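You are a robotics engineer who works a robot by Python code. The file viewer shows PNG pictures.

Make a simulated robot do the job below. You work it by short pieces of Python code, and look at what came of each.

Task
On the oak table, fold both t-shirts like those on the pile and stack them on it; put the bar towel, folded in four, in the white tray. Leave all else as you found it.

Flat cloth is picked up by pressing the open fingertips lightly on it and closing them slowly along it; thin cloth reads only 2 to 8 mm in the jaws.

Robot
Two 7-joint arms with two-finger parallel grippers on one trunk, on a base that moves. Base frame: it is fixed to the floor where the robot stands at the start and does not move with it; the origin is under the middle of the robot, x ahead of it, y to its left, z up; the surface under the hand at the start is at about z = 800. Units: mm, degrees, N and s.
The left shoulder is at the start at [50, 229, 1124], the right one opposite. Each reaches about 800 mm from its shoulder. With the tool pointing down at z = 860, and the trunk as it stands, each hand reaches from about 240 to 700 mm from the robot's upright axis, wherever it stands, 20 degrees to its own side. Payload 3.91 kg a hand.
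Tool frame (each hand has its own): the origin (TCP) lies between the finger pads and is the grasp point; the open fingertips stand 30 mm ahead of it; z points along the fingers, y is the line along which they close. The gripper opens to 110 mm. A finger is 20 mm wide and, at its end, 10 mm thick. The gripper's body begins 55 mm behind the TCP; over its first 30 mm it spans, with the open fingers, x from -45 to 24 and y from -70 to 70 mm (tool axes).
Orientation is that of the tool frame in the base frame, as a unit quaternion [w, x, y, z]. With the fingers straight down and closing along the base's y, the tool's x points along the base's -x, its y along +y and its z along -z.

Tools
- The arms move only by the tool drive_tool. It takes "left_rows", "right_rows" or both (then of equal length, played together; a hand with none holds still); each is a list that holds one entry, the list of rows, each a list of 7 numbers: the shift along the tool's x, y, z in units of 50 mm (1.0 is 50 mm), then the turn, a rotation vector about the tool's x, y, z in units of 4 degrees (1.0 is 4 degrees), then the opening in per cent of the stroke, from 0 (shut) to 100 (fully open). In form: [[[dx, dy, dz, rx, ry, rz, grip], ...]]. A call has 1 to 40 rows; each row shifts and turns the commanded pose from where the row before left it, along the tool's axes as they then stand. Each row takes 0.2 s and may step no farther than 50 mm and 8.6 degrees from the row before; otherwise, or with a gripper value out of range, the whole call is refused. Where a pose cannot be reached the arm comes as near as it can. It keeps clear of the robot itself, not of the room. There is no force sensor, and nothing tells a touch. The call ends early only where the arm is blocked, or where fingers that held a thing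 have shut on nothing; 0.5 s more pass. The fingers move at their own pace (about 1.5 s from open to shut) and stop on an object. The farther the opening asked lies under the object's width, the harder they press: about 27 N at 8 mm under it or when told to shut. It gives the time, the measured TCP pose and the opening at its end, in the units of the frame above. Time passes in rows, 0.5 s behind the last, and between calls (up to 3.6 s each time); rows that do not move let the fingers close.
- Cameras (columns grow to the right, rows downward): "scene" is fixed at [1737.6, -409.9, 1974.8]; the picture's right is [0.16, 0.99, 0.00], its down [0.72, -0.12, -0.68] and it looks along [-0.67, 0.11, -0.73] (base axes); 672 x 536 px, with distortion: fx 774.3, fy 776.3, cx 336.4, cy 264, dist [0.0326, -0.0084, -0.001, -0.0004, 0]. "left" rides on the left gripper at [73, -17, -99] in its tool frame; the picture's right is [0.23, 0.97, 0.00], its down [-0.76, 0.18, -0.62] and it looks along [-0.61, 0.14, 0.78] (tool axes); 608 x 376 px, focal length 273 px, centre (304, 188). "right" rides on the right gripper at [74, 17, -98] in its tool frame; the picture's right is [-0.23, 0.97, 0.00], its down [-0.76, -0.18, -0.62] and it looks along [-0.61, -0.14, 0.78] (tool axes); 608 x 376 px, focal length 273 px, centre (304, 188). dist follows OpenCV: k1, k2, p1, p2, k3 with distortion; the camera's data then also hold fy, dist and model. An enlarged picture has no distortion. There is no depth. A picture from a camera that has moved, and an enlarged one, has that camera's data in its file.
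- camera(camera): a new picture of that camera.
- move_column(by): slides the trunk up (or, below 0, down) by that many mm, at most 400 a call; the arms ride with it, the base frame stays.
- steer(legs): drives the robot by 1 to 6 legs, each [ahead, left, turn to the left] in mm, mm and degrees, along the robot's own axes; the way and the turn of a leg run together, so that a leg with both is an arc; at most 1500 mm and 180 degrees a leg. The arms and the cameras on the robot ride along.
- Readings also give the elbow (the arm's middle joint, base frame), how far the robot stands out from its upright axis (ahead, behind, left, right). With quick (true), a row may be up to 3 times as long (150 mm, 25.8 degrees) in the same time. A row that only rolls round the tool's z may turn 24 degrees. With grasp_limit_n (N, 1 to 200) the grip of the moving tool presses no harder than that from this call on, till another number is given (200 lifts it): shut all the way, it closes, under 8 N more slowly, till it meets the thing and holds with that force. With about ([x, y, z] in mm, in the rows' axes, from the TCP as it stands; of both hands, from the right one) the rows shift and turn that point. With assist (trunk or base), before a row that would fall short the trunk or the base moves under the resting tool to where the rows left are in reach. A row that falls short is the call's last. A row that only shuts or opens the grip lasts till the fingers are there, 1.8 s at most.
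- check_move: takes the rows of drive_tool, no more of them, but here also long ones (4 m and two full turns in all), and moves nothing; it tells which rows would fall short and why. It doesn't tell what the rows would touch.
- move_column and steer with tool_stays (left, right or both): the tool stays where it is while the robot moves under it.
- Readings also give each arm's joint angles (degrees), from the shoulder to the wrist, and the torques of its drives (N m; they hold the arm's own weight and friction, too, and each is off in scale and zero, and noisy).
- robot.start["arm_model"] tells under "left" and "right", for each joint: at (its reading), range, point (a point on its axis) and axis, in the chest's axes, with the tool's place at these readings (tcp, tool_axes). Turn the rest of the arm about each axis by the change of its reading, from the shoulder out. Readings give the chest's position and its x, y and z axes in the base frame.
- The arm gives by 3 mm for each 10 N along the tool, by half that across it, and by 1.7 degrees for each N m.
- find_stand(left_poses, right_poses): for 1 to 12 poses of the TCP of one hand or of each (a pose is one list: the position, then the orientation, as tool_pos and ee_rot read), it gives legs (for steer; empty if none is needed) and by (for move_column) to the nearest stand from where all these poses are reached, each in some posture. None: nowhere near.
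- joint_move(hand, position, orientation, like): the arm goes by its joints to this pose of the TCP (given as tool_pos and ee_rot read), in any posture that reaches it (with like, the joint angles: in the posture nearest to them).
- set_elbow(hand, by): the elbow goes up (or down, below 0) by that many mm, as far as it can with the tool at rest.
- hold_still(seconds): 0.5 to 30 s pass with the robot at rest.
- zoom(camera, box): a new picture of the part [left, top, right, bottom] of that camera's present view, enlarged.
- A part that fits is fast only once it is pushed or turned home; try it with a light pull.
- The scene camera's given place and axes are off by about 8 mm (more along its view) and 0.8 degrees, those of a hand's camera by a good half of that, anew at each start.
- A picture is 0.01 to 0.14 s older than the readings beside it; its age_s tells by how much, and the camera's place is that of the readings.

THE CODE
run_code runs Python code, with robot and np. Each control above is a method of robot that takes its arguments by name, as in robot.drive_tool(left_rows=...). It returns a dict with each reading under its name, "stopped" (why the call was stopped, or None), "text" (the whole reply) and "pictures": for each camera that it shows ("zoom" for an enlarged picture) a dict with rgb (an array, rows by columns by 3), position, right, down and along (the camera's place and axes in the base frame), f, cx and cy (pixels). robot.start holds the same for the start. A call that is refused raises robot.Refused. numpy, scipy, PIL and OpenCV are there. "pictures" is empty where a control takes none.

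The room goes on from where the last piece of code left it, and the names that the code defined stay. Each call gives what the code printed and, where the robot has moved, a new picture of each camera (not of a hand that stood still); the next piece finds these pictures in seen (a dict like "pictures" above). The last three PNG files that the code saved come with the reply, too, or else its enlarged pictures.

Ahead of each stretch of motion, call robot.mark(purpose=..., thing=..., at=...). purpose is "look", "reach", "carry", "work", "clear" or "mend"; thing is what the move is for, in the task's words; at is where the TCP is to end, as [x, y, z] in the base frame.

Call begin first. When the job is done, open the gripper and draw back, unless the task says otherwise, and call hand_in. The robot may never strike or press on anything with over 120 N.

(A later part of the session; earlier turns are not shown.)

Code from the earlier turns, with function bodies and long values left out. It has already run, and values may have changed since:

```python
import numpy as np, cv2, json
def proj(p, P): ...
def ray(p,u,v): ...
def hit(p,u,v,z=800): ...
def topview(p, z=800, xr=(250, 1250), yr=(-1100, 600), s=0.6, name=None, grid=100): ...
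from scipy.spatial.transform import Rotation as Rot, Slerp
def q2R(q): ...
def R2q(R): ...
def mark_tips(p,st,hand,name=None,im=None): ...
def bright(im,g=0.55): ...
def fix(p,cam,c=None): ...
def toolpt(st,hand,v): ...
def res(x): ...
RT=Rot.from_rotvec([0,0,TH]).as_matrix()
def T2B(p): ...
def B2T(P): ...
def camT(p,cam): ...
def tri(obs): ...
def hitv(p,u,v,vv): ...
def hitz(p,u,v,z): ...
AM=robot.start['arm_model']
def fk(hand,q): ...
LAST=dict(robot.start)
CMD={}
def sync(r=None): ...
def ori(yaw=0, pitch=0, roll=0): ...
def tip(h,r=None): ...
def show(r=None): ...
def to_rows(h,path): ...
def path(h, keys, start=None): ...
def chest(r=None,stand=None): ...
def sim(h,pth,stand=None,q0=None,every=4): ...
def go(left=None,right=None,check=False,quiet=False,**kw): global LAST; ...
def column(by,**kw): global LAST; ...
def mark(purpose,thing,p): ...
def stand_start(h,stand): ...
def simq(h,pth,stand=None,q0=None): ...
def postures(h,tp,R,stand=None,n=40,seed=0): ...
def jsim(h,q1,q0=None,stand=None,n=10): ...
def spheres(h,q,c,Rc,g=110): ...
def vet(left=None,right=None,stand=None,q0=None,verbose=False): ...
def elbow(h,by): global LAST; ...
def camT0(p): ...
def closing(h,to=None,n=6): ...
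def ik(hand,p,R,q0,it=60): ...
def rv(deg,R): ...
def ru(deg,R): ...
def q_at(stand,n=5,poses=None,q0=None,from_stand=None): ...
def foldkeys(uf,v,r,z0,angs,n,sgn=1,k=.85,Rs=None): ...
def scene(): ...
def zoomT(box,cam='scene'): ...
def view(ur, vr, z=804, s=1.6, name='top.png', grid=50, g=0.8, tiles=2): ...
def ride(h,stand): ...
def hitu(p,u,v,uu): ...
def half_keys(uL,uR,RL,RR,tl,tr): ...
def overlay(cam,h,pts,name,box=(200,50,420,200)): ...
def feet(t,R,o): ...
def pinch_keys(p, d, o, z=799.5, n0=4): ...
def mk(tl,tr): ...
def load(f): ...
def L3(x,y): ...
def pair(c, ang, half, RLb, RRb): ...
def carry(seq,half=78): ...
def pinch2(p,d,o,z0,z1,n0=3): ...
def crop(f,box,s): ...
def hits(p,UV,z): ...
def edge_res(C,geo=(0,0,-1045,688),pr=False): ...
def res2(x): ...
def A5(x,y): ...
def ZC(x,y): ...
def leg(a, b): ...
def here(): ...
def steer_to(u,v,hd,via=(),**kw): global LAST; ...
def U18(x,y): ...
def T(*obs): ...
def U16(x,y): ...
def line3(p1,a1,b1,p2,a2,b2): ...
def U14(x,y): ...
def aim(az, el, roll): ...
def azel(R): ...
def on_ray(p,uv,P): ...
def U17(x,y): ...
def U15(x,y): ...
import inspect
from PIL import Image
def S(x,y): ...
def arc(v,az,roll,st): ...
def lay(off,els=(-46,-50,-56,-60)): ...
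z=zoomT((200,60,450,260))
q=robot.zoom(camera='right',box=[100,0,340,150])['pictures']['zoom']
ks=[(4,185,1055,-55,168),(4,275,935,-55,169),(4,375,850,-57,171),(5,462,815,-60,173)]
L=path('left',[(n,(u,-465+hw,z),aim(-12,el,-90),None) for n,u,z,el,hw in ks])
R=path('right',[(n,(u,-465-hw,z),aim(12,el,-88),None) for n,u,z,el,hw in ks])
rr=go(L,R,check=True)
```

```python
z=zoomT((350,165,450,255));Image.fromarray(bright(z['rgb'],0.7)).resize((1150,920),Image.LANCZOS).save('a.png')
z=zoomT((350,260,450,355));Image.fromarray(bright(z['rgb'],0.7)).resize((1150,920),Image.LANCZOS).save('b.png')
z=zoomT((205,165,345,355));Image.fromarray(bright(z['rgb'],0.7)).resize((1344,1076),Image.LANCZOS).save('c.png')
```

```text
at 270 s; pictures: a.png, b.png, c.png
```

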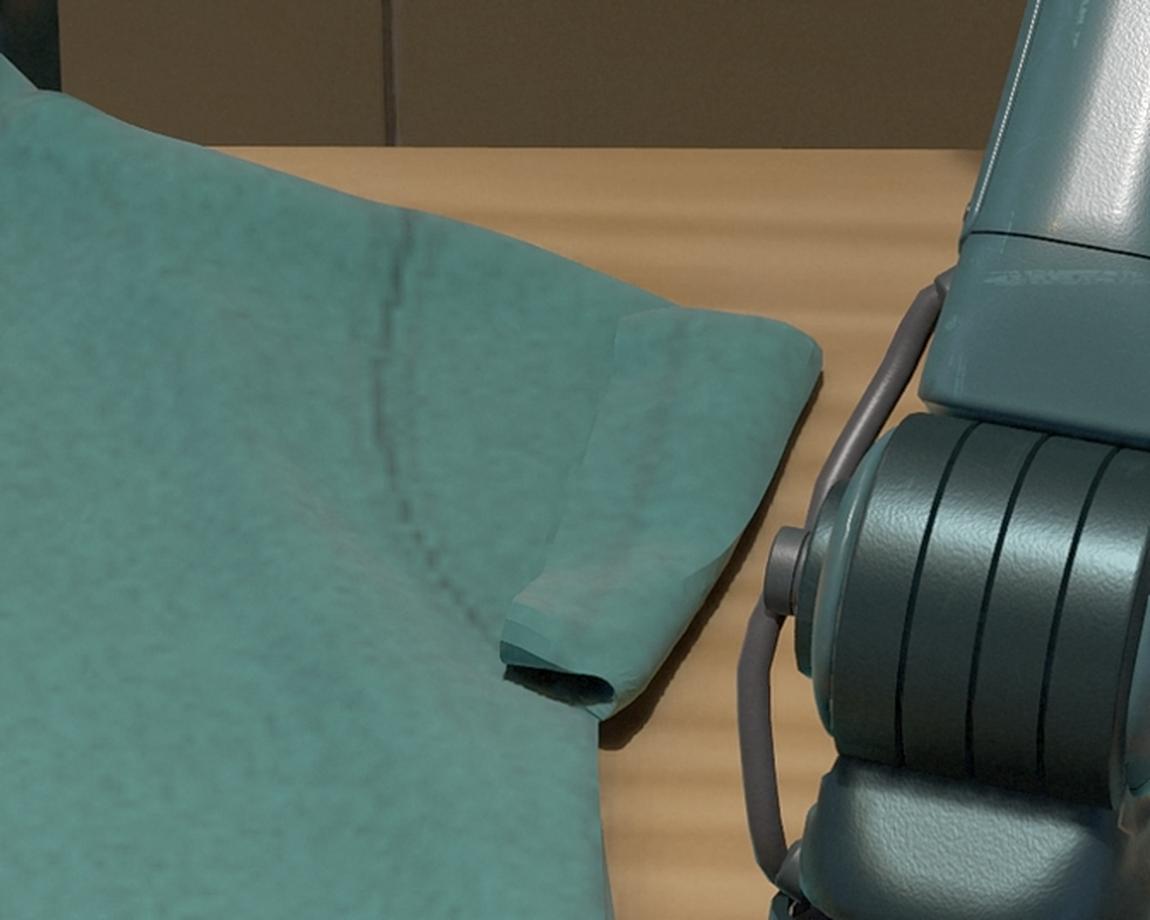

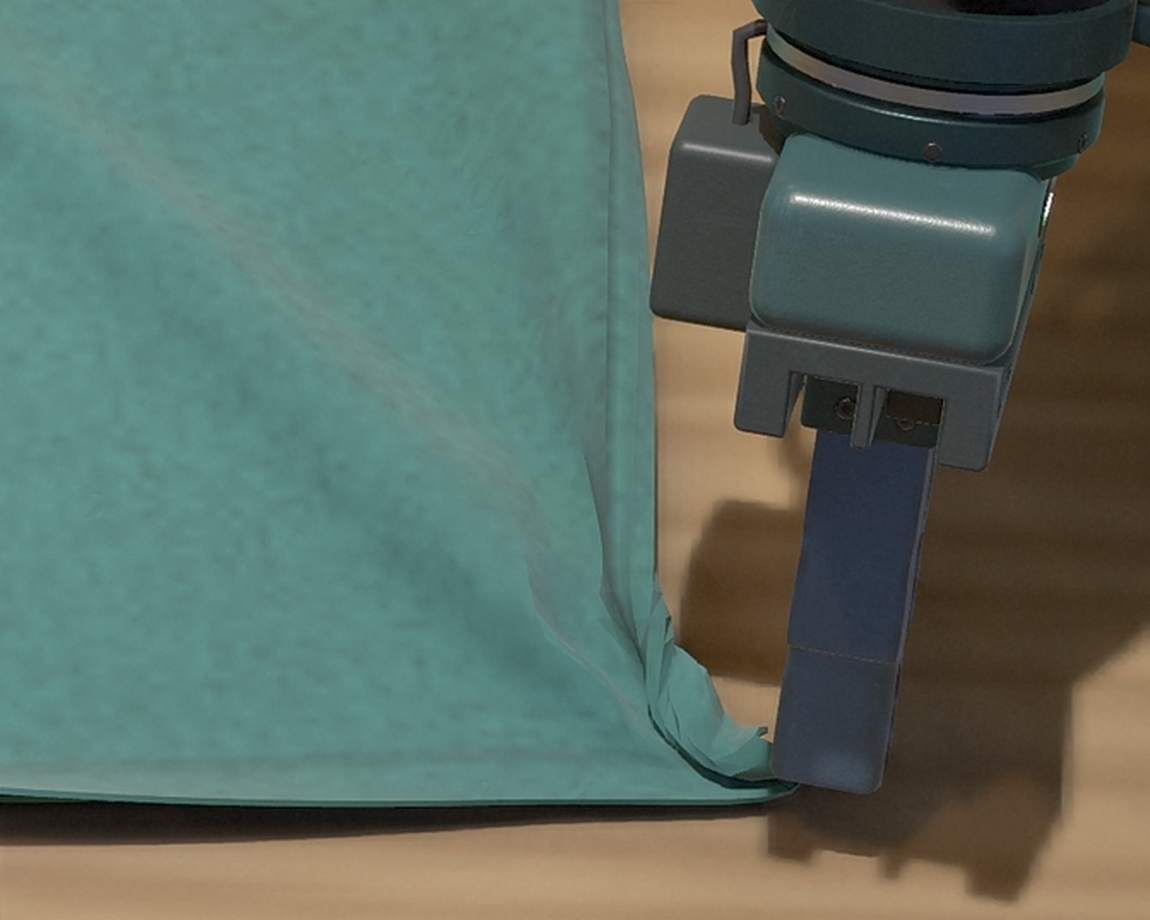

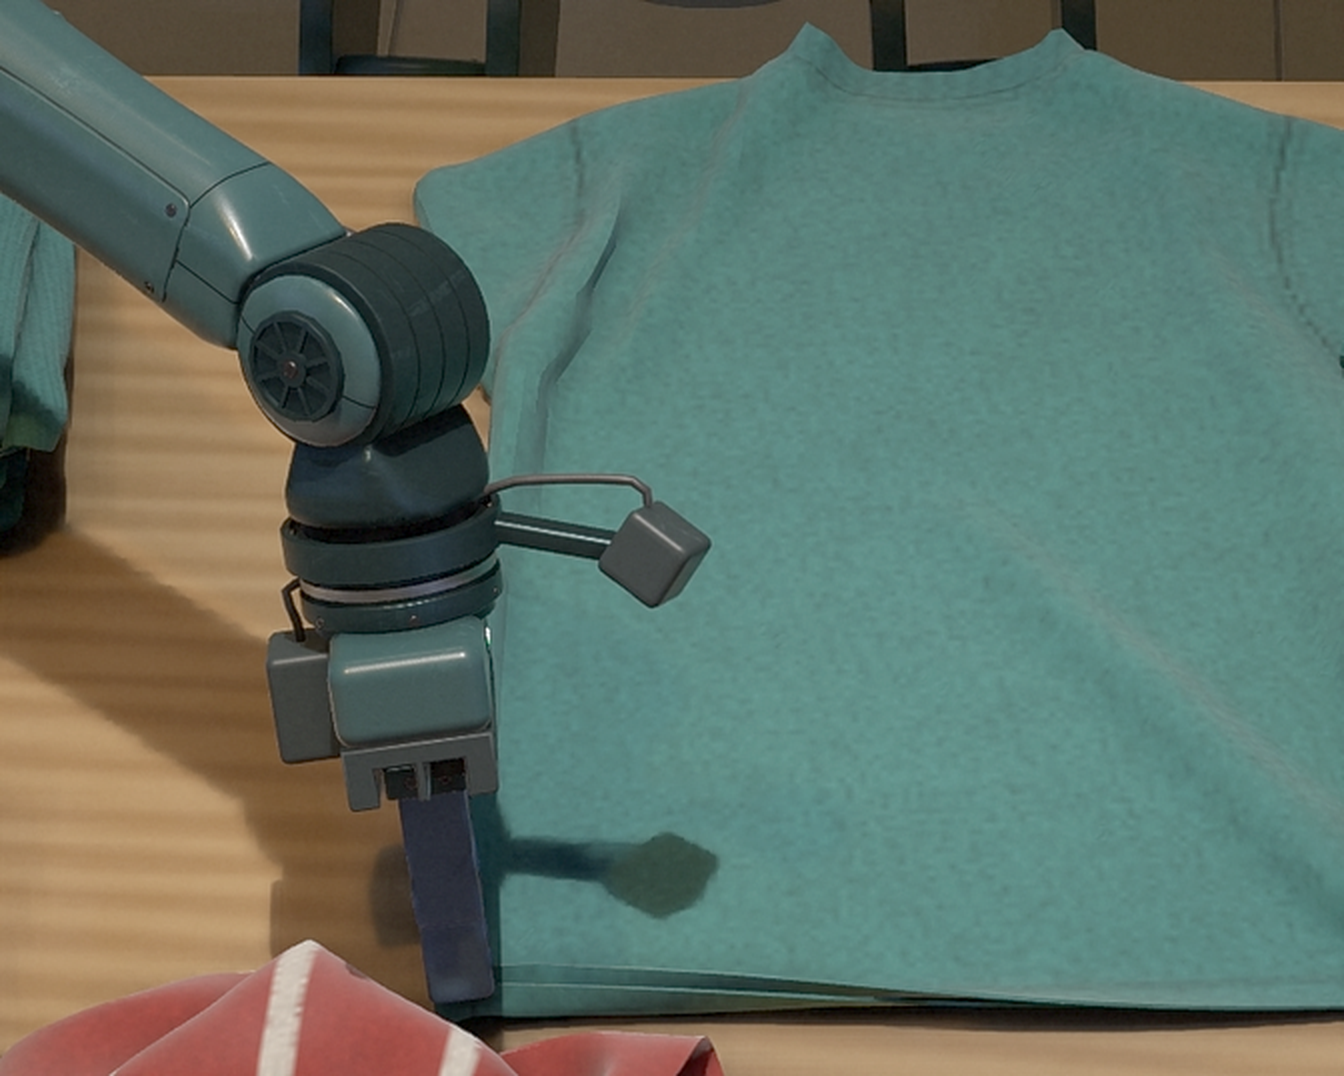

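```python
mark('clear','crumpled t-shirt',(425,-465,990))
L=path('left',[(3,(466,-292,817),None,18),(4,(440,-288,862),None,36)]);R=path('right',[(3,(466,-638,817),None,16),(4,(440,-640,862),None,36)])
vet(L,R);rr=go(L,R,check=True)
if 'every row' in rr['text']:
    go(L,R,quiet=True);column(115)
    view((-60,560),(-800,-130),z=805,s=1.6)
    z=zoomT((350,280,450,360));Image.fromarray(bright(z['rgb'],0.7)).resize((1150,920),Image.LANCZOS).save('b.png')
    z=zoomT((210,280,310,360));Image.fromarray(bright(z['rgb'],0.7)).resize((1150,920),Image.LANCZOS).save('c.png')
```

```text
ik err L/R [0.1 0.2] | clear hands 225@2 wall 159@6 handle/sill 231 table 59 | joint margin [ 3. 34.]
  end q [-53. 139.  31.  81. -61.  37. 100.] [  99.   15. -101.   75. -103.   65.  -35.] elbows [  62. -194. 1163.] [ 160. -908. 1077.]
max step 19.5 mm 0.0 deg
every row is in reach
t 273.8 stopped None | robot [-193. -619.] -0.3 chest z 1146.7 out [660.0, 300.0, 500.0, 360.0]
  left tip [ 440.2 -288.2  975.8] err [0. 0. 0.] rot err 0.0 open 35.7 elbow [  61. -190. 1273.] q [-54, 138, 33, 81, -63, 37, 101] tq [14.69, 4.01, 5.28, -2.03]
  right tip [ 440.9 -640.   976.3] err [0. 0. 0.] rot err 0.0 open 35.7 elbow [ 160. -907. 1195.] q [100, 14, -102, 74, -102, 64, -35] tq [11.51, 0.43, 4.34, -1.31]
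at 274 s; pictures: scene, right, left, top.png, b.png, c.png
```

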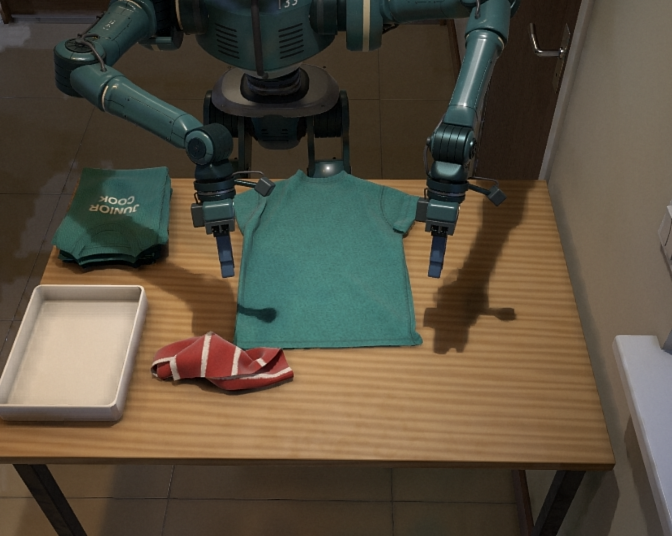

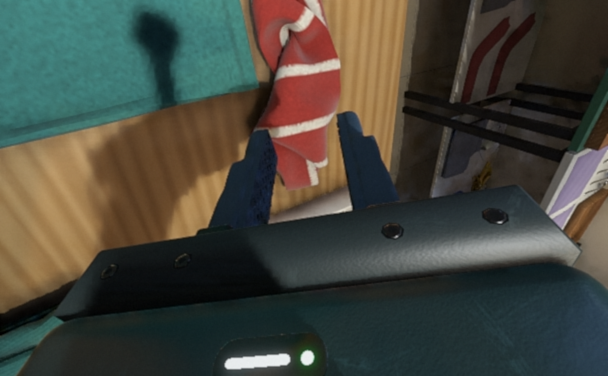

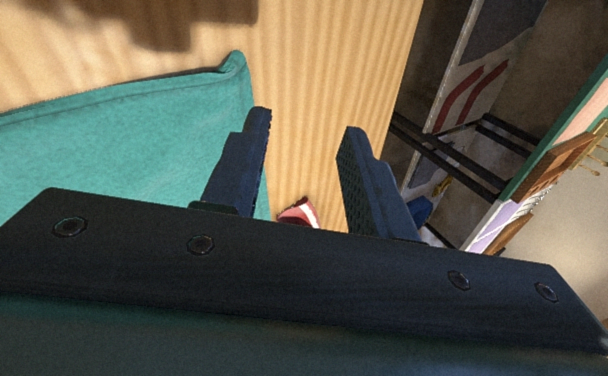

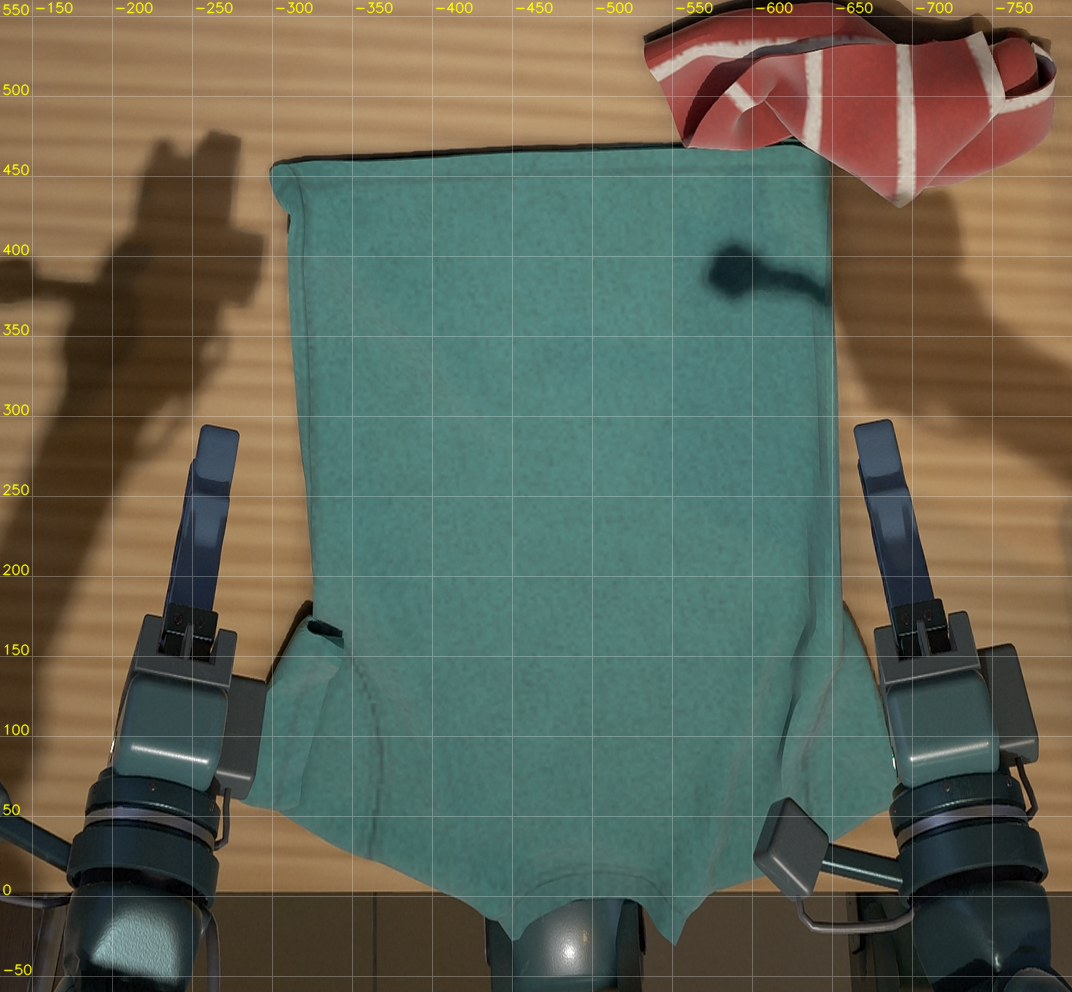

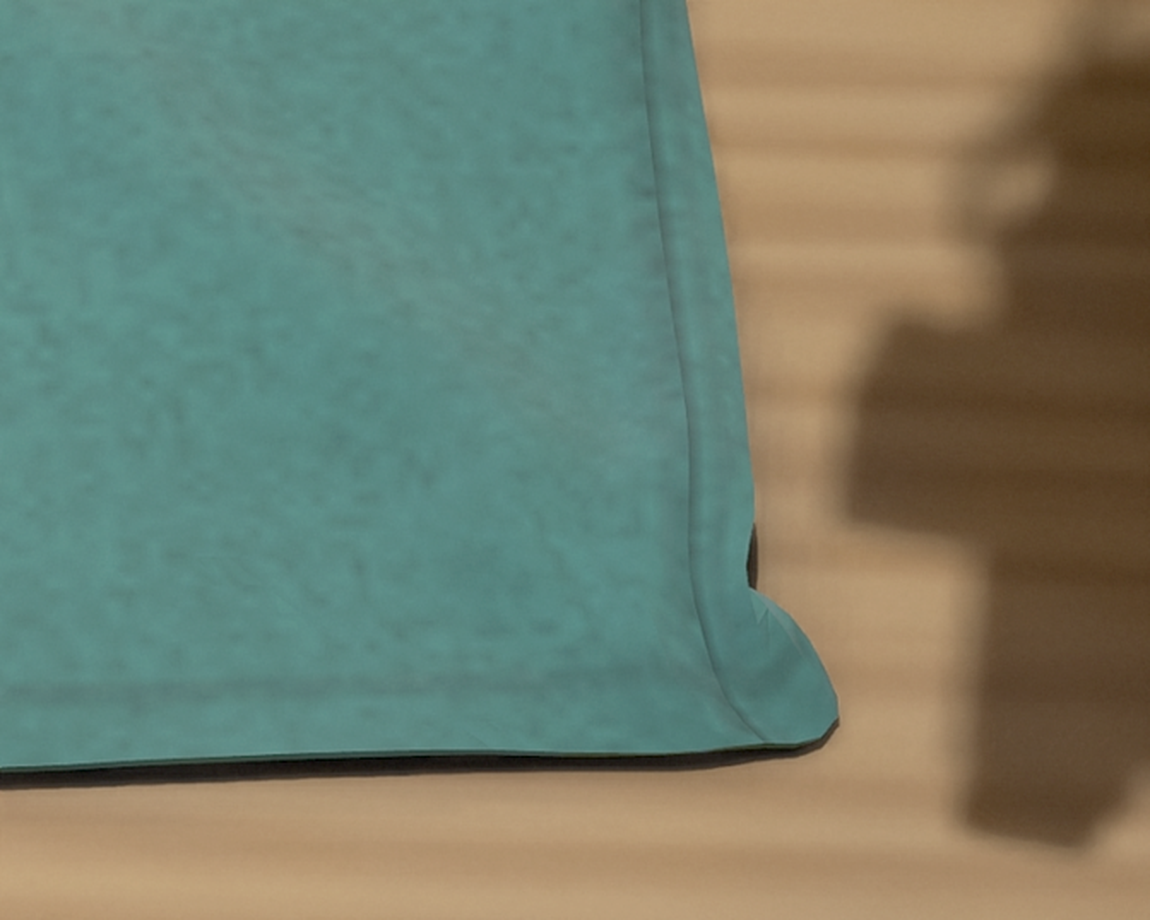

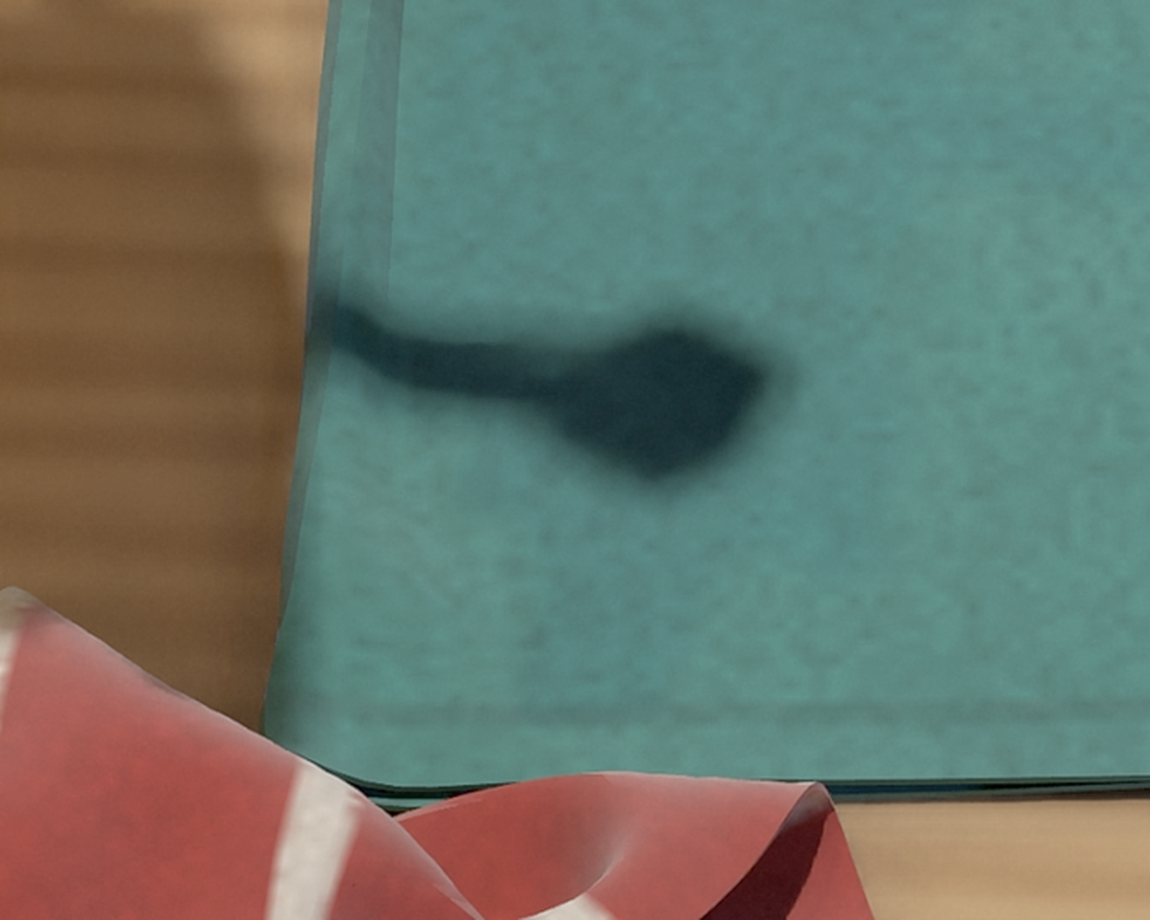

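```python
rg={h:np.array(AM[h]['range']) for h in ('left','right')}
def sols(h,tp,R,stand=None,n=60,seed=0):
    c,Rc=chest(stand=stand);rs=np.random.RandomState(seed);out=[]
    for i in range(n):
        q0=rs.uniform(rg[h][:,0]*.8,rg[h][:,1]*.8);q0[3]=90
        q,e,_=ik(h,Rc.T@(np.array(tp)-30*R[:,2]-c),Rc.T@R,q0,it=80)
        if e<1.5 and not any(np.abs(q-o).max()<18 for o in out): out.append(q)
    return out
def jline(h,q0,q1,stand=None,n=12,g=40):
    c,Rc=chest(stand=stand);rows=[]
    for s in np.linspace(0,1,n+1):
        q=np.array(q0)+(np.array(q1)-np.array(q0))*s;S=spheres(h,q,c,Rc,g);t,R,_,_=fk(h,q);tp=c+Rc@t+30*(Rc@R)[:,2]
        hp=np.array([[u,-30,1010] for u in (-176,-215,-255,-293)])
        rows.append([*tp,*S[5,:3],(20-S[:,1]-S[:,3]).min(),(np.linalg.norm(S[:,None,:3]-hp[None],axis=2)-S[:,None,3]-12).min()])
    return np.array(rows).round(0)
q0=np.array(LAST['left_joint angles'])
for yaw in (3,-177):
    print('yaw',yaw)
    for q in sols('left',(100,-292,900),ori(yaw)):
        j=jline('left',q0,q)
        print(q.round(0),'elbow',j[-1,3:6],'wall',j[:,6].min(),'handle',j[:,7].min(),'minz',j[:,2].min(),'max dq',np.abs(q-q0).max().round())
```

```text
yaw 3
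[ -53.   92.   46.  137.  -94.   84. -128.] elbow [-112.  -80. 1150.] wall 45.0 handle 95.0 minz 896.0 max dq 229.0
[135. -22. 142. 137.  77.  42.  94.] elbow [  78. -495. 1341.] wall 4.0 handle 9.0 minz 855.0 max dq 189.0
[  80.   89.  -86.  137.  -95.   86. -128.] elbow [-112.  -80. 1143.] wall 44.0 handle 87.0 minz 896.0 max dq 229.0
[-53.  92.  46. 137.  86. -84.  52.] elbow [-111.  -80. 1150.] wall 45.0 handle 96.0 minz 900.0 max dq 149.0
[  13.   86.  -18.  137.  -96.   90. -129.] elbow [-114.  -81. 1123.] wall 45.0 handle 71.0 minz 900.0 max dq 230.0
[-15. 114.  -2. 137.  94. -61.  52.] elbow [ -88. -107. 1265.] wall 72.0 handle 210.0 minz 900.0 max dq 157.0
[ 33.  88. -39. 137.  85. -88.  52.] elbow [-113.  -81. 1135.] wall 45.0 handle 82.0 minz 900.0 max dq 148.0
[ 135.  -22.  142.  137. -103.  -42.  -86.] elbow [  79. -495. 1341.] wall -59.0 handle -21.0 minz 836.0 max dq 189.0
[ 87.  89. -94. 137.  85. -86.  52.] elbow [-112.  -80. 1144.] wall 33.0 handle 85.0 minz 900.0 max dq 149.0
[ 60.  88. -66. 137.  85. -86.  52.] elbow [-113.  -80. 1140.] wall 44.0 handle 87.0 minz 900.0 max dq 148.0
[ 118.   88. -125.  137.  -94.   85. -128.] elbow [-112.  -80. 1148.] wall 29.0 handle 77.0 minz 887.0 max dq 229.0
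[   2.   73.   -1.  137.   79. -103.   49.] elbow [-117.  -93. 1058.] wall 45.0 handle 32.0 minz 900.0 max dq 142.0
[ 123.   88. -130.  137.   86.  -85.   52.] elbow [-112.  -80. 1149.] wall -4.0 handle 75.0 minz 897.0 max dq 177.0
yaw -177
[-17. 128.  -6. 137. -79.  47.  50.] elbow [ -66. -145. 1323.] wall 110.0 handle 266.0 minz 900.0 max dq 56.0
[ 64.  89. -70. 137. -95.  86.  52.] elbow [-112.  -80. 1141.] wall 44.0 handle 87.0 minz 898.0 max dq 118.0
[ 45.  88. -51. 137. -95.  87.  52.] elbow [-113.  -80. 1138.] wall 44.0 handle 84.0 minz 899.0 max dq 99.0
[  37.   88.  -43.  137.   85.  -87. -128.] elbow [-113.  -80. 1136.] wall 45.0 handle 83.0 minz 900.0 max dq 230.0
[-14. 108.   1. 137. -88.  67.  52.] elbow [ -96.  -95. 1234.] wall 60.0 handle 180.0 minz 900.0 max dq 56.0
[   2.   75.   -2.  137.   80. -101. -130.] elbow [-117.  -90. 1068.] wall 45.0 handle 36.0 minz 900.0 max dq 231.0
[ -39.   93.   32.  137.   86.  -84. -128.] elbow [-111.  -81. 1155.] wall 46.0 handle 100.0 minz 900.0 max dq 229.0
[-40.  92.  33. 137. -94.  84.  52.] elbow [-111.  -81. 1154.] wall 46.0 handle 99.0 minz 899.0 max dq 56.0
[ 135.  -22.  142.  137. -103.  -42.   94.] elbow [  78. -495. 1341.] wall -75.0 handle -22.0 minz 836.0 max dq 189.0
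[135. -22. 142. 137.  77.  42. -86.] elbow [  78. -495. 1341.] wall -23.0 handle -6.0 minz 855.0 max dq 189.0
[ 83.  89. -89. 137. -95.  86.  52.] elbow [-112.  -80. 1144.] wall 26.0 handle 86.0 minz 896.0 max dq 137.0
[ -17.  128.   -6.  137.  101.  -47. -130.] elbow [ -66. -145. 1324.] wall 110.0 handle 266.0 minz 900.0 max dq 232.0
[ -21.   96.   12.  137.   87.  -80. -128.] elbow [-108.  -82. 1174.] wall 47.0 handle 118.0 minz 900.0 max dq 229.0
at 274 s; pictures: none, as the robot has not moved
```

```python
def rz(d,R): return Rot.from_euler('z',d,degrees=True).as_matrix()@R
def sidefold(p0,vf,r_end,z0,zend,Rs,du=0,k=.8):
    # p0 (u,v) pinch; fold line at v=vf; arc over to the other side
    r=abs(p0[1]-vf);s=np.sign(p0[1]-vf);ks=[]
    for i,a in enumerate([25,55,85,115,148]):
        rr=r+(r_end-r)*max(0,(a-85)/95)*0.4
        ks.append((3 if r>70 else 3,(p0[0]+du*a/180,vf+s*rr*np.cos(np.radians(a)),z0+(zend-z0)*a/180+k*rr*np.sin(np.radians(a))),Rs[i],None))
    ks.append((3,(p0[0]+du,vf-s*r_end,zend),Rs[5],None));return ks
RLs=ori(-177)
ql,e,_=ik('left',*( (lambda c,Rc:(Rc.T@(np.array([140,-315,905.])-30*RLs[:,2]-c),Rc.T@RLs))(*chest())),np.array([75,85,-80,132,-95,86,52.]))
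print(ql.round(0),e);print(jline('left',q0,ql))
for st in [(-195,-570,27,1147),(-190,-560,22,1147),(-190,-560,22,1080),(-200,-580,32,1147)]:
  for yawR,lean in ((3,12),(3,18),(-177,15)):
    RR=rv(lean,ori(yawR))
    print(st,yawR,lean)
    q=q_at(st,poses={'left':((140,-315,905),RLs),'right':(tip('right'),CMD['right'][1])},q0={'left':ql,'right':LAST['right_joint angles']})
    L=path('left',[(10,(91,-292,830),RLs,42),(3,(91,-309,800),RLs,0)]+sidefold((91,-309),-402,72,806,824,[RLs,RLs,ru(-3,RLs),ru(-6,RLs),ru(-10,RLs),ru(-12,RLs)]),start=(np.array([140,-315,905.]),RLs,40))
    R=path('right',[(10,(400,-319,830),RR,42),(3,(400,-337,800),RR,0)]+sidefold((400,-337),-382,33,806,816,[RR]*6))
    vet(L,R,stand=st,q0=q)
```

```text
[ 76.  78. -80. 131. -94.  89.  55.] 0.006990355046750003
[[ 440. -288.  976.   61. -190. 1273.  155.  288.]
 [ 403. -216.  998.   22. -168. 1292.  133.  278.]
 [ 358. -158. 1008.  -20. -148. 1300.   87.  265.]
 [ 309. -119. 1006.  -59. -130. 1297.   52.  248.]
 [ 263.  -99.  992.  -93. -115. 1284.   31.  226.]
 [ 224.  -98.  970. -120. -103. 1263.   25.  201.]
 [ 195. -114.  946. -138.  -93. 1237.   32.  172.]
 [ 175. -142.  923. -146.  -85. 1208.   50.  141.]
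 [ 162. -179.  906. -144.  -81. 1181.   46.  114.]
 [ 155. -219.  896. -132.  -79. 1157.   44.   94.]
 [ 149. -258.  893. -112.  -80. 1139.   45.   85.]
 [ 144. -291.  897.  -87.  -84. 1130.   49.   92.]
 [ 140. -315.  905.  -60.  -90. 1130.   55.  111.]]
(-195, -570, 27, 1147) 3 12
ik err L/R [0.2 0.2] | clear hands 76@6 wall 38@7 handle/sill 45 table 73 | joint margin [26. 18.]
  end q [  72.   16.  -94.  113. -105.   77.   73.] [  86.   18. -107.   65.  -98.   69. -105.] elbows [ -28. -152. 1054.] [ 256. -684. 1122.]
(-195, -570, 27, 1147) 3 18
ik err L/R [0.2 0.2] | clear hands 70@6 wall 38@7 handle/sill 45 table 70 | joint margin [26. 21.]
  end q [  72.   16.  -94.  113. -105.   77.   73.] [  90.   18. -114.   71. -101.   65.  -97.] elbows [ -28. -152. 1054.] [ 256. -683. 1139.]
(-195, -570, 27, 1147) -177 15
ik err L/R [0.2 0.2] | clear hands 91@24 wall 38@7 handle/sill 45 table 69 | joint margin [26. 20.]
  end q [  72.   16.  -94.  113. -105.   77.   73.] [  82.   20. -100.   68. -108.   73.   78.] elbows [ -28. -152. 1054.] [ 255. -693. 1102.]
(-190, -560, 22, 1147) 3 12
ik err L/R [0.2 0.2] | clear hands 76@6 wall 21@7 handle/sill 54 table 73 | joint margin [21.  9.]
  end q [  72.   20.  -94.  117. -107.   77.   79.] [  78.   13.  -91.   61. -110.   77. -110.] elbows [  -0. -142. 1052.] [ 239. -688. 1081.]
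(-190, -560, 22, 1147) 3 18
ik err L/R [0.2 0.2] | clear hands 70@6 wall 21@7 handle/sill 54 table 70 | joint margin [21. 15.]
  end q [  72.   20.  -94.  117. -107.   77.   79.] [  77.   15.  -91.   67. -118.   77. -104.] elbows [  -0. -142. 1052.] [ 239. -696. 1077.]
(-190, -560, 22, 1147) -177 15
ik err L/R [0.2 0.2] | clear hands 85@24 wall 21@7 handle/sill 54 table 69 | joint margin [21. 13.]
  end q [  72.   20.  -94.  117. -107.   77.   79.] [  77.   14.  -91.   64. -115.   77.   73.] elbows [  -0. -142. 1052.] [ 239. -693. 1078.]
(-190, -560, 22, 1080) 3 12
ik err L/R [0.2 0.2] | clear hands 76@6 wall 18@8 handle/sill 52 table 73 | joint margin [20. 13.]
  end q [ 88.  20. -96. 120. -93.  73.  82.] [  85.   15.  -91.   65. -105.   83. -109.] elbows [  16. -138. 1066.] [ 246. -695. 1053.]
(-190, -560, 22, 1080) 3 18
ik err L/R [0.2 0.1] | clear hands 70@6 wall 18@8 handle/sill 52 table 70 | joint margin [20. 17.]
  end q [ 88.  20. -96. 120. -93.  73.  82.] [  88.   16.  -98.   71. -107.   78. -102.] elbows [  16. -138. 1066.] [ 248. -701. 1068.]
(-190, -560, 22, 1080) -177 15
ik err L/R [0.2 0.2] | clear hands 85@24 wall 18@8 handle/sill 52 table 69 | joint margin [20. 16.]
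  end q [ 88.  20. -96. 120. -93.  73.  82.] [  85.   15.  -91.   68. -108.   82.   74.] elbows [  16. -138. 1066.] [ 247. -699. 1052.]
(-200, -580, 32, 1147) 3 12
ik err L/R [0.2 0.2] | clear hands 76@6 wall 57@7 handle/sill 44 table 73 | joint margin [26. 26.]
  end q [  73.   12.  -94.  108. -103.   77.   67.] [  89.   23. -112.   69.  -95.   67. -102.] elbows [ -54. -166. 1054.] [ 267. -683. 1136.]
(-200, -580, 32, 1147) 3 18
ik err L/R [0.2 0.2] | clear hands 70@6 wall 57@7 handle/sill 44 table 70 | joint margin [26. 28.]
  end q [  73.   12.  -94.  108. -103.   77.   67.] [  91.   24. -115.   74. -102.   65.  -94.] elbows [ -54. -166. 1054.] [ 268. -685. 1142.]
(-200, -580, 32, 1147) -177 15
ik err L/R [0.2 0.2] | clear hands 95@24 wall 57@7 handle/sill 44 table 69 | joint margin [26. 28.]
  end q [  73.   12.  -94.  108. -103.   77.   67.] [  83.   26. -100.   72. -108.   73.   80.] elbows [ -54. -166. 1054.] [ 267. -696. 1106.]
at 274 s; pictures: none, as the robot has not moved
```

```python
SL=(-208,-582,29,1147)
def at_now(p,R,stand):
    # the pose, at the present stand, that rides to (p,R) at the given stand
    c,Rc=chest();c2,Rc2=chest(stand=stand);M=Rc@Rc2.T
    return c+M@(np.array(p,float)-c2),M@R
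RRs=rv(15,ori(-177))
pr_,Rr_=at_now((395,-325,890),RRs,SL);print(pr_.round())
L=path('left',[(13,(140,-315,900),RLs,42)]);R=path('right',[(13,pr_,Rr_,42)])
q=vet(L,R);rr=go(L,R,check=True)
if 'every row' in rr['text']:
    mark('reach','crumpled t-shirt',(91,-292,830))
    go(L,R)
```

```text
[ 461. -687.  890.]
ik err L/R [0.1 0. ] | clear hands 226@2 wall 101@11 handle/sill 251 table 159 | joint margin [10. 24.]
  end q [-31. 124.  13. 131. -80.  55.  54.] [  88.    1.  -97.   41. -100.   79.   68.] elbows [ -32. -136. 1290.] [ 169. -835. 1133.]
max step 23.1 mm 9.6 deg
every row is in reach
Traceback (most recent call last):
  File "code127", line 12, in <module>
    go(L,R)
    ~~^^^^^
  File "code9", line 95, in go
    r=robot.drive_tool(**args,**kw);LAST=r
Refused: row 1 steps farther than a row can; nothing moved
at 274 s; pictures: scene
```

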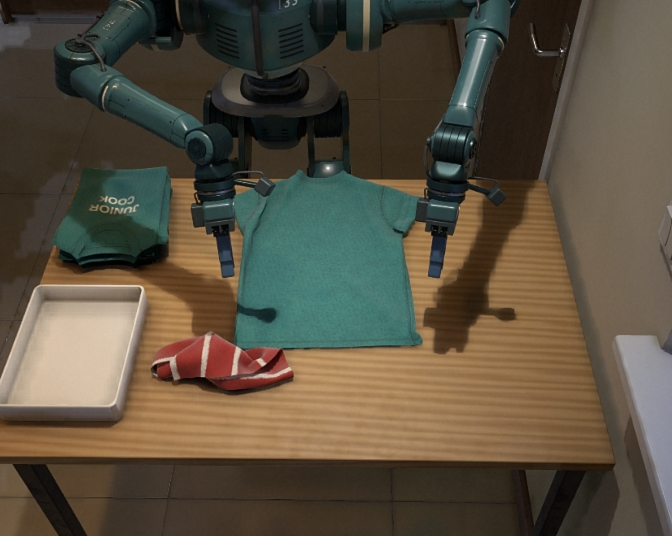

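```python
pr_,Rr_=at_now((385,-330,905),RRs,SL);print(pr_.round())
L=path('left',[(15,(140,-315,900),RLs,42)]);R=path('right',[(15,pr_,Rr_,42)])
q=vet(L,R);rr=go(L,R,check=True)
if 'every row' in rr['text']:
    mark('reach','crumpled t-shirt',(91,-292,830))
    go(L,R)
```

```text
[ 450. -687.  905.]
ik err L/R [0.1 0. ] | clear hands 226@3 wall 101@13 handle/sill 251 table 174 | joint margin [10. 27.]
  end q [-31. 124.  13. 131. -80.  55.  54.] [  90.    4.  -97.   48. -100.   81.   71.] elbows [ -32. -136. 1290.] [ 170. -850. 1143.]
max step 20.1 mm 8.3 deg
every row is in reach
t 277.4 stopped None | robot [-193. -619.] -0.3 chest z 1145.5 out [690.0, 300.0, 570.0, 300.0]
  left tip [ 140.  -314.7  901.9] err [0.  0.3 1.9] rot err 0.4 open 41.8 elbow [ -41. -120. 1264.] q [-33, 118, 18, 131, -82, 61, 54] tq [7.45, 6.71, 4.92, 0.22]
  right tip [ 450.3 -686.8  905.6] err [0.1 0.1 0.9] rot err 0.4 open 41.5 elbow [ 170. -851. 1141.] q [89, 4, -96, 48, -102, 81, 72] tq [12.36, 0.53, 2.99, -0.24]
at 277 s; pictures: scene, right, left
```

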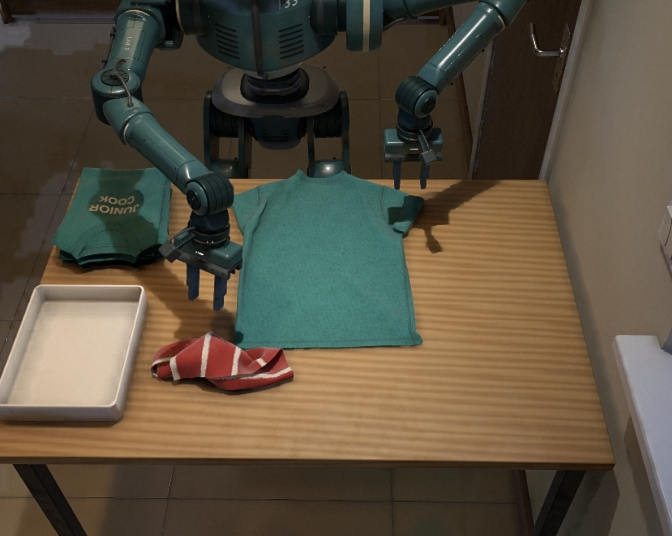

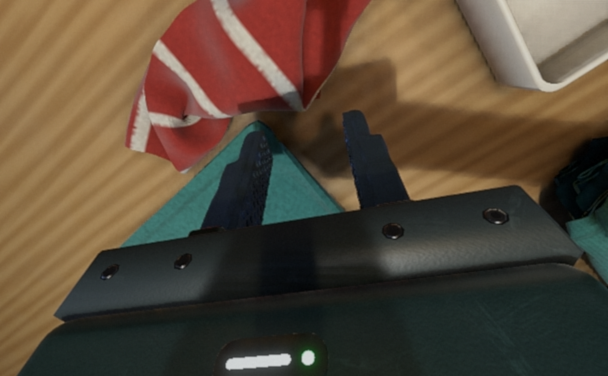

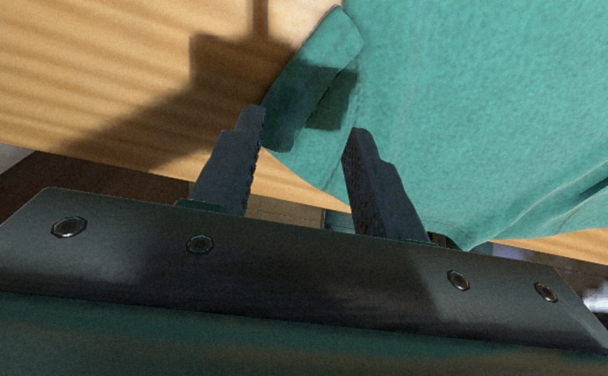

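```python
def jm(h,tp,R,like):
    global LAST
    qq=Rot.from_matrix(RT@R).as_quat()
    r=robot.joint_move(hand=h,position=[float(a) for a in T2B(np.array(tp,float)-30*R[:,2])],orientation=[float(a) for a in (qq[3],*qq[:3])],like=[float(a) for a in like]);LAST=r;sync();show();return r
c,Rc=chest();tp=np.array([125,-308,880.])
ql,e,_=ik('left',Rc.T@(tp-30*RLs[:,2]-c),Rc.T@RLs,np.array([70,82,-75,131,-94,87,54.]))
j=jline('left',LAST['left_joint angles'],ql);print(ql.round(0),e);print(j)
qq=Rot.from_matrix(RT@CMD['left'][1]).as_quat();print(qq,LAST['left_ee_rot'],T2B(tip('left')-30*CMD['left'][1][:,2]),LAST['left_tool_pos'])
if j[:,6].min()>35 and j[:,7].min()>50 and j[:,2].min()>850:
    r=jm('left',tp,RLs,ql);print(r['text'][:300])
```

```text
[ 68.  81. -77. 133. -98.  86.  54.] 0.0039871250433591125
[[ 140. -315.  902.  -41. -120. 1264.   85.  228.]
 [ 136. -289.  907.  -66. -111. 1261.   76.  215.]
 [ 130. -269.  909.  -88. -103. 1253.   68.  200.]
 [ 123. -255.  908. -107.  -96. 1242.   61.  184.]
 [ 116. -248.  905. -121.  -91. 1227.   56.  165.]
 [ 112. -246.  900. -131.  -86. 1210.   51.  145.]
 [ 108. -250.  894. -136.  -83. 1192.   48.  127.]
 [ 107. -257.  889. -136.  -81. 1174.   46.  109.]
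 [ 108. -267.  884. -131.  -80. 1158.   45.   95.]
 [ 111. -278.  880. -122.  -80. 1144.   45.   86.]
 [ 115. -289.  878. -109.  -81. 1133.   46.   82.]
 [ 119. -300.  878.  -94.  -83. 1127.   48.   85.]
 [ 125. -308.  880.  -77.  -86. 1125.   51.   95.]]
[ 0.9981348  -0.06104854  0.         -0.        ] [0.002, 0.998, -0.064, -0.001] [591.17390946 -91.52518707 930.        ] [591.3, -91.1, 931.9]
t 281.1 stopped None | robot [-193. -619.] -0.3 chest z 1146.7 out [690.0, 300.0, 600.0, 300.0]
  left tip [ 125.5 -307.9  879.7] err [0. 0. 0.] rot err 0.0 open 41.8 elbow [ -77.  -87. 1120.] q [62, 81, -71, 133, -99, 87, 55] tq [6.7, 3.97, 5.46, 1.68]
  right tip [ 450.3 -686.6  905.7] err [0. 0. 0.] rot err 0.0 open 41.5 elbow [ 170. -851. 1141.] q [89, 4, -96, 48, -102, 81, 72] tq [11.95, 0.49, 3.11, -0.62]
time: 281.1
left_tool_pos: [578.2, -82.1, 909.7]
left_ee_rot: [-0.001, 0.998, -0.059, -0.001]
left_opening: 41.8
left_joint angles: [61.7, 80.9, -70.6, 132.6, -99.0, 86.7, 54.6]
left_joint torques: [6.7, 3.97, 5.46, 1.68, 0.08, 0.04, 0.06]
left_elbow: [417.0, 170.9, 1120.1]
right_tool_pos: [826.0, -
at 281 s; pictures: scene, left
```

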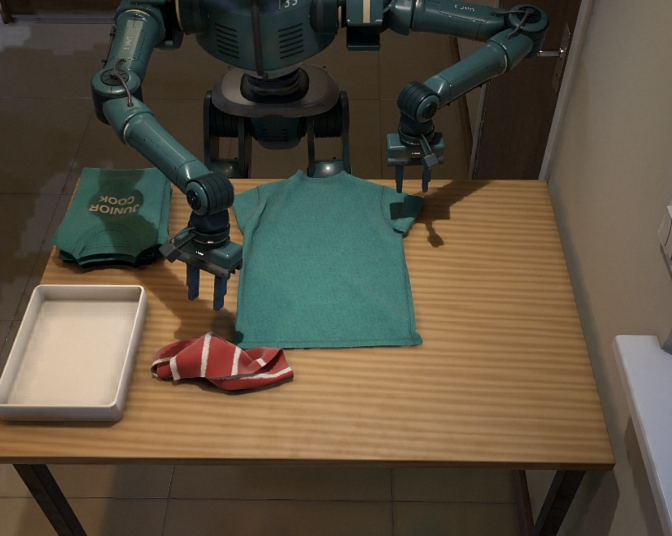

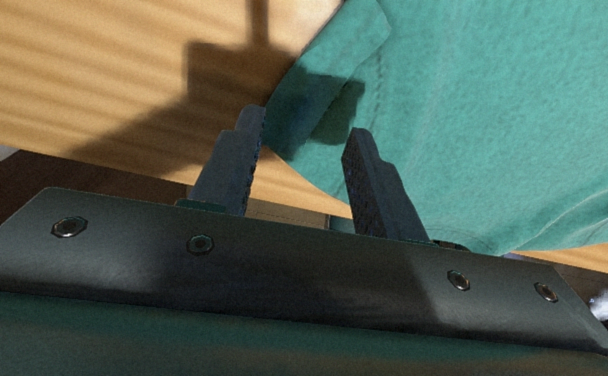

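```python
c0,Rc0=chest();s0=np.array([c0[0],c0[1],np.degrees(np.arctan2(Rc0[1,0],Rc0[0,0])),c0[2]]);q=np.array(LAST['left_joint angles']);ok=True
hp=np.array([[u,-30,1010] for u in (-176,-215,-255,-293)])
for s in np.linspace(0,1,7):
    c,Rc=chest(stand=s0+(np.array(SL)-s0)*s);q,e,_=ik('left',Rc.T@(tip('left')-30*RLs[:,2]-c),Rc.T@RLs,q)
    A=spheres('left',q,c,Rc,42);B=spheres('right',np.array(LAST['right_joint angles']),c,Rc,42)
    dd=(np.linalg.norm(A[:,None,:3]-B[None,:,:3],axis=2)-A[:,None,3]-B[None,:,3]).min();w=(20-A[:,1]-A[:,3]).min();hd=(np.linalg.norm(A[:,None,:3]-hp[None],axis=2)-A[:,None,3]-12).min()
    print(q.round(),A[5,:3].round(),round(dd),round(w),round(hd));ok&=dd>40 and w>35 and hd>35
if ok:
    mark('reach','crumpled t-shirt',(392,-319,830))
    r=steer_to(*SL[:3],tool_stays='left')
    view((-60,560),(-800,-130),z=805,s=1.6)
```

```text
[ 62.  81. -71. 133. -99.  87.  54.] [ -77.  -87. 1121.] 326 52 92
[  65.   71.  -73.  129. -100.   90.   55.] [ -76.  -85. 1102.] 280 50 80
[ 73.  62. -80. 124. -99.  90.  55.] [ -76.  -85. 1103.] 235 50 80
[ 77.  54. -84. 120. -99.  90.  54.] [ -79.  -87. 1103.] 191 52 79
[ 79.  45. -86. 115. -99.  90.  53.] [ -83.  -92. 1103.] 150 57 78
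[ 80.  37. -87. 109. -98.  90.  51.] [ -90.  -98. 1104.] 112 63 77
[ 81.  29. -87. 104. -98.  90.  49.] [ -98. -107. 1102.] 82 72 76
t 285.8 stopped None | robot [-205. -582.] 29.4 chest z 1146.9 out [690.0, 300.0, 420.0, 300.0]
  left tip [ 121.8 -305.   879.9] err [0. 0. 0.] rot err 0.0 open 41.8 elbow [-105. -112. 1067.] q [73, 28, -78, 104, -104, 97, 48] tq [13.66, 0.92, 6.08, 2.47]
  right tip [ 382.6 -322.5  906.1] err [0. 0. 0.] rot err 0.0 open 41.5 elbow [ 221. -605. 1141.] q [89, 4, -96, 48, -102, 81, 72] tq [12.0, 0.67, 3.17, -0.31]
at 286 s; pictures: scene, right, left, top.png
```

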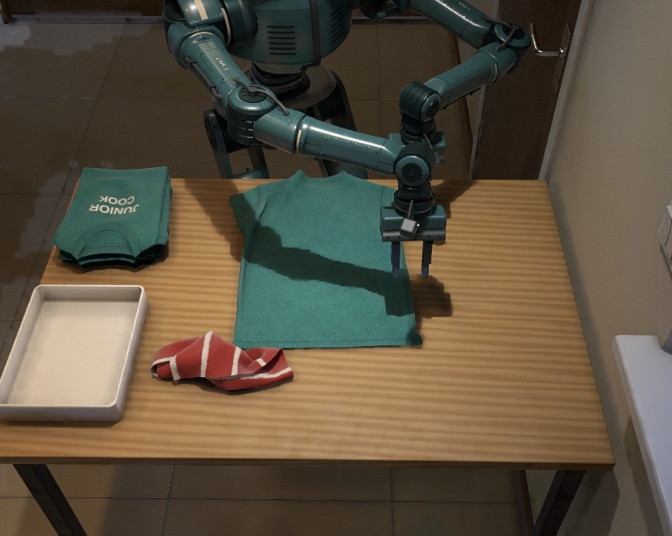

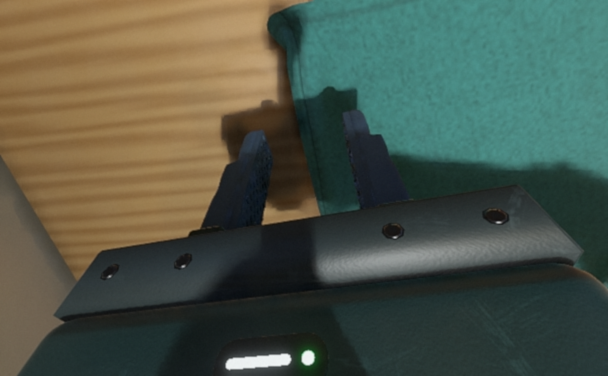

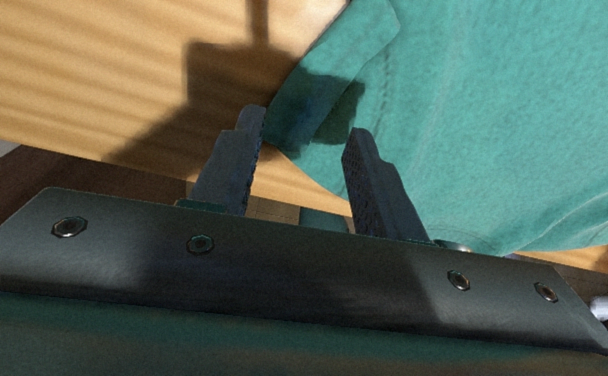

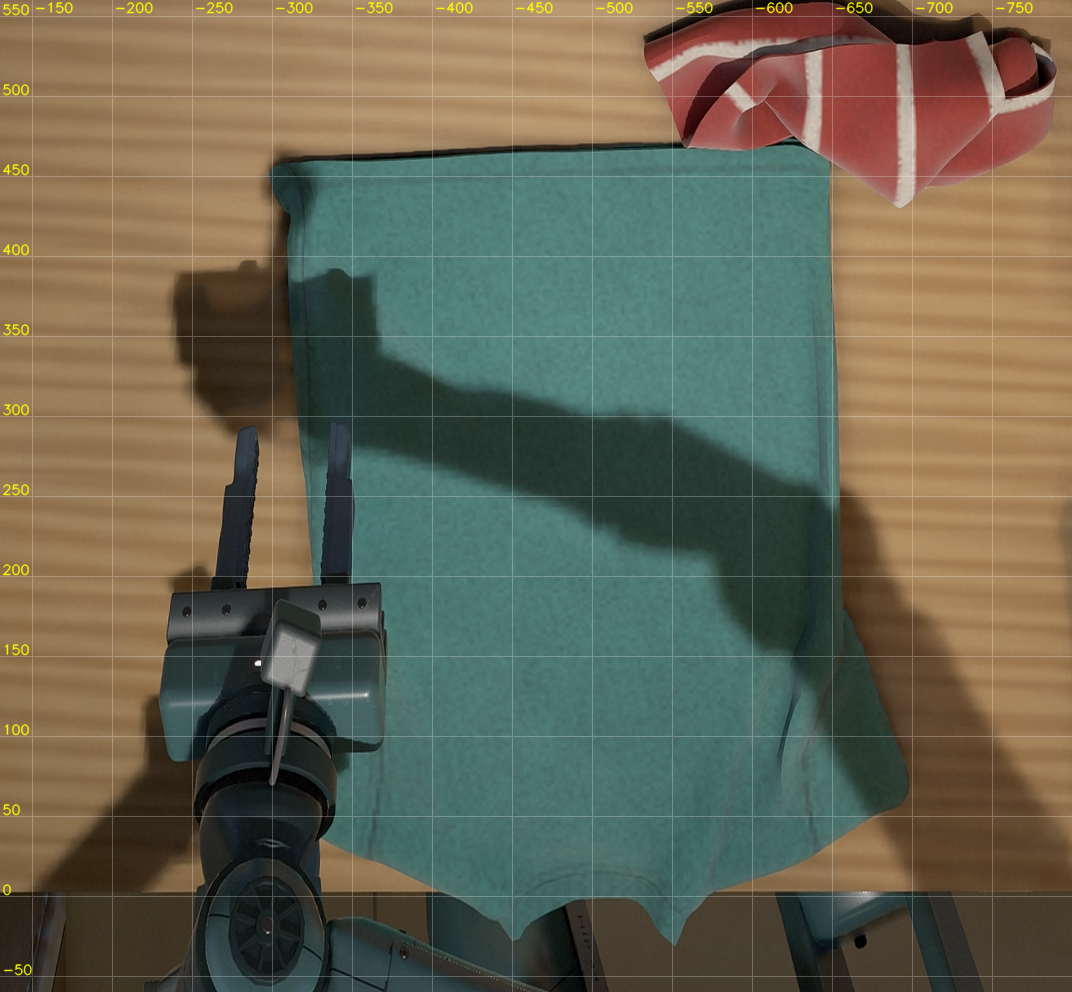

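```python
r=elbow('left',75)
L=path('left',[(5,(92,-293,826),RLs,44)]);R=path('right',[(5,(394,-320,826),RRs,42)])
q=vet(L,R);rr=go(L,R,check=True)
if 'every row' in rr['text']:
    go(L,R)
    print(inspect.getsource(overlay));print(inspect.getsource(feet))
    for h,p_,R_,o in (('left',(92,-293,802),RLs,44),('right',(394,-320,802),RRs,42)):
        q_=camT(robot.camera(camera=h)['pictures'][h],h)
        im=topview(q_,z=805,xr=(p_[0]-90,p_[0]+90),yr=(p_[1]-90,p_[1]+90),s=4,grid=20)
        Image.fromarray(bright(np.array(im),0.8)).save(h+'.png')
```

```text
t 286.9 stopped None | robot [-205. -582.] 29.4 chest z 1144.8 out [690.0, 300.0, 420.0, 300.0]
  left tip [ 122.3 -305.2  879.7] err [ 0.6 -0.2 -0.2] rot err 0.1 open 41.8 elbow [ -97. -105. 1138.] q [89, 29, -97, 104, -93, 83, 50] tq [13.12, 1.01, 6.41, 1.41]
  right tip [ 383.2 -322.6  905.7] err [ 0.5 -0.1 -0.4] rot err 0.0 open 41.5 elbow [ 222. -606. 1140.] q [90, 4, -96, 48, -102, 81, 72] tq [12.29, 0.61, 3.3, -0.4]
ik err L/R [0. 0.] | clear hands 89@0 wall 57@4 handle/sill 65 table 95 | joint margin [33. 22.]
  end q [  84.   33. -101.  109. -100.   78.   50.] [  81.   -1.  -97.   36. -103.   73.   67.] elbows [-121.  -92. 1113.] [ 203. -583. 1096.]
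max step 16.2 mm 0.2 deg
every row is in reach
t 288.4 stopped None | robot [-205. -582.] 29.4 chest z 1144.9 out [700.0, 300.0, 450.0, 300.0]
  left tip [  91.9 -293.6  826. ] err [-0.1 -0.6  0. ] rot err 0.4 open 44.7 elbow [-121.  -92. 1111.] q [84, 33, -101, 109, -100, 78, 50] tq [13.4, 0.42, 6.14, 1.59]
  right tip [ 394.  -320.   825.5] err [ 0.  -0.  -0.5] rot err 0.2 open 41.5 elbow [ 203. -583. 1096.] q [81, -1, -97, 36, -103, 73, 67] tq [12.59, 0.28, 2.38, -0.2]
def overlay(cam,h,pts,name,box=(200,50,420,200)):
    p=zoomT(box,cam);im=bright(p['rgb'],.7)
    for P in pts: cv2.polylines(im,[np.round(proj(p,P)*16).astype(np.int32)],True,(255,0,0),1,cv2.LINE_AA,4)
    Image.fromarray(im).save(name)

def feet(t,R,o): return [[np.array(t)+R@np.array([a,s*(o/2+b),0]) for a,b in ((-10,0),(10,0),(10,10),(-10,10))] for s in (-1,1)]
at 288 s; pictures: scene, right, left, left.png, right.png
```

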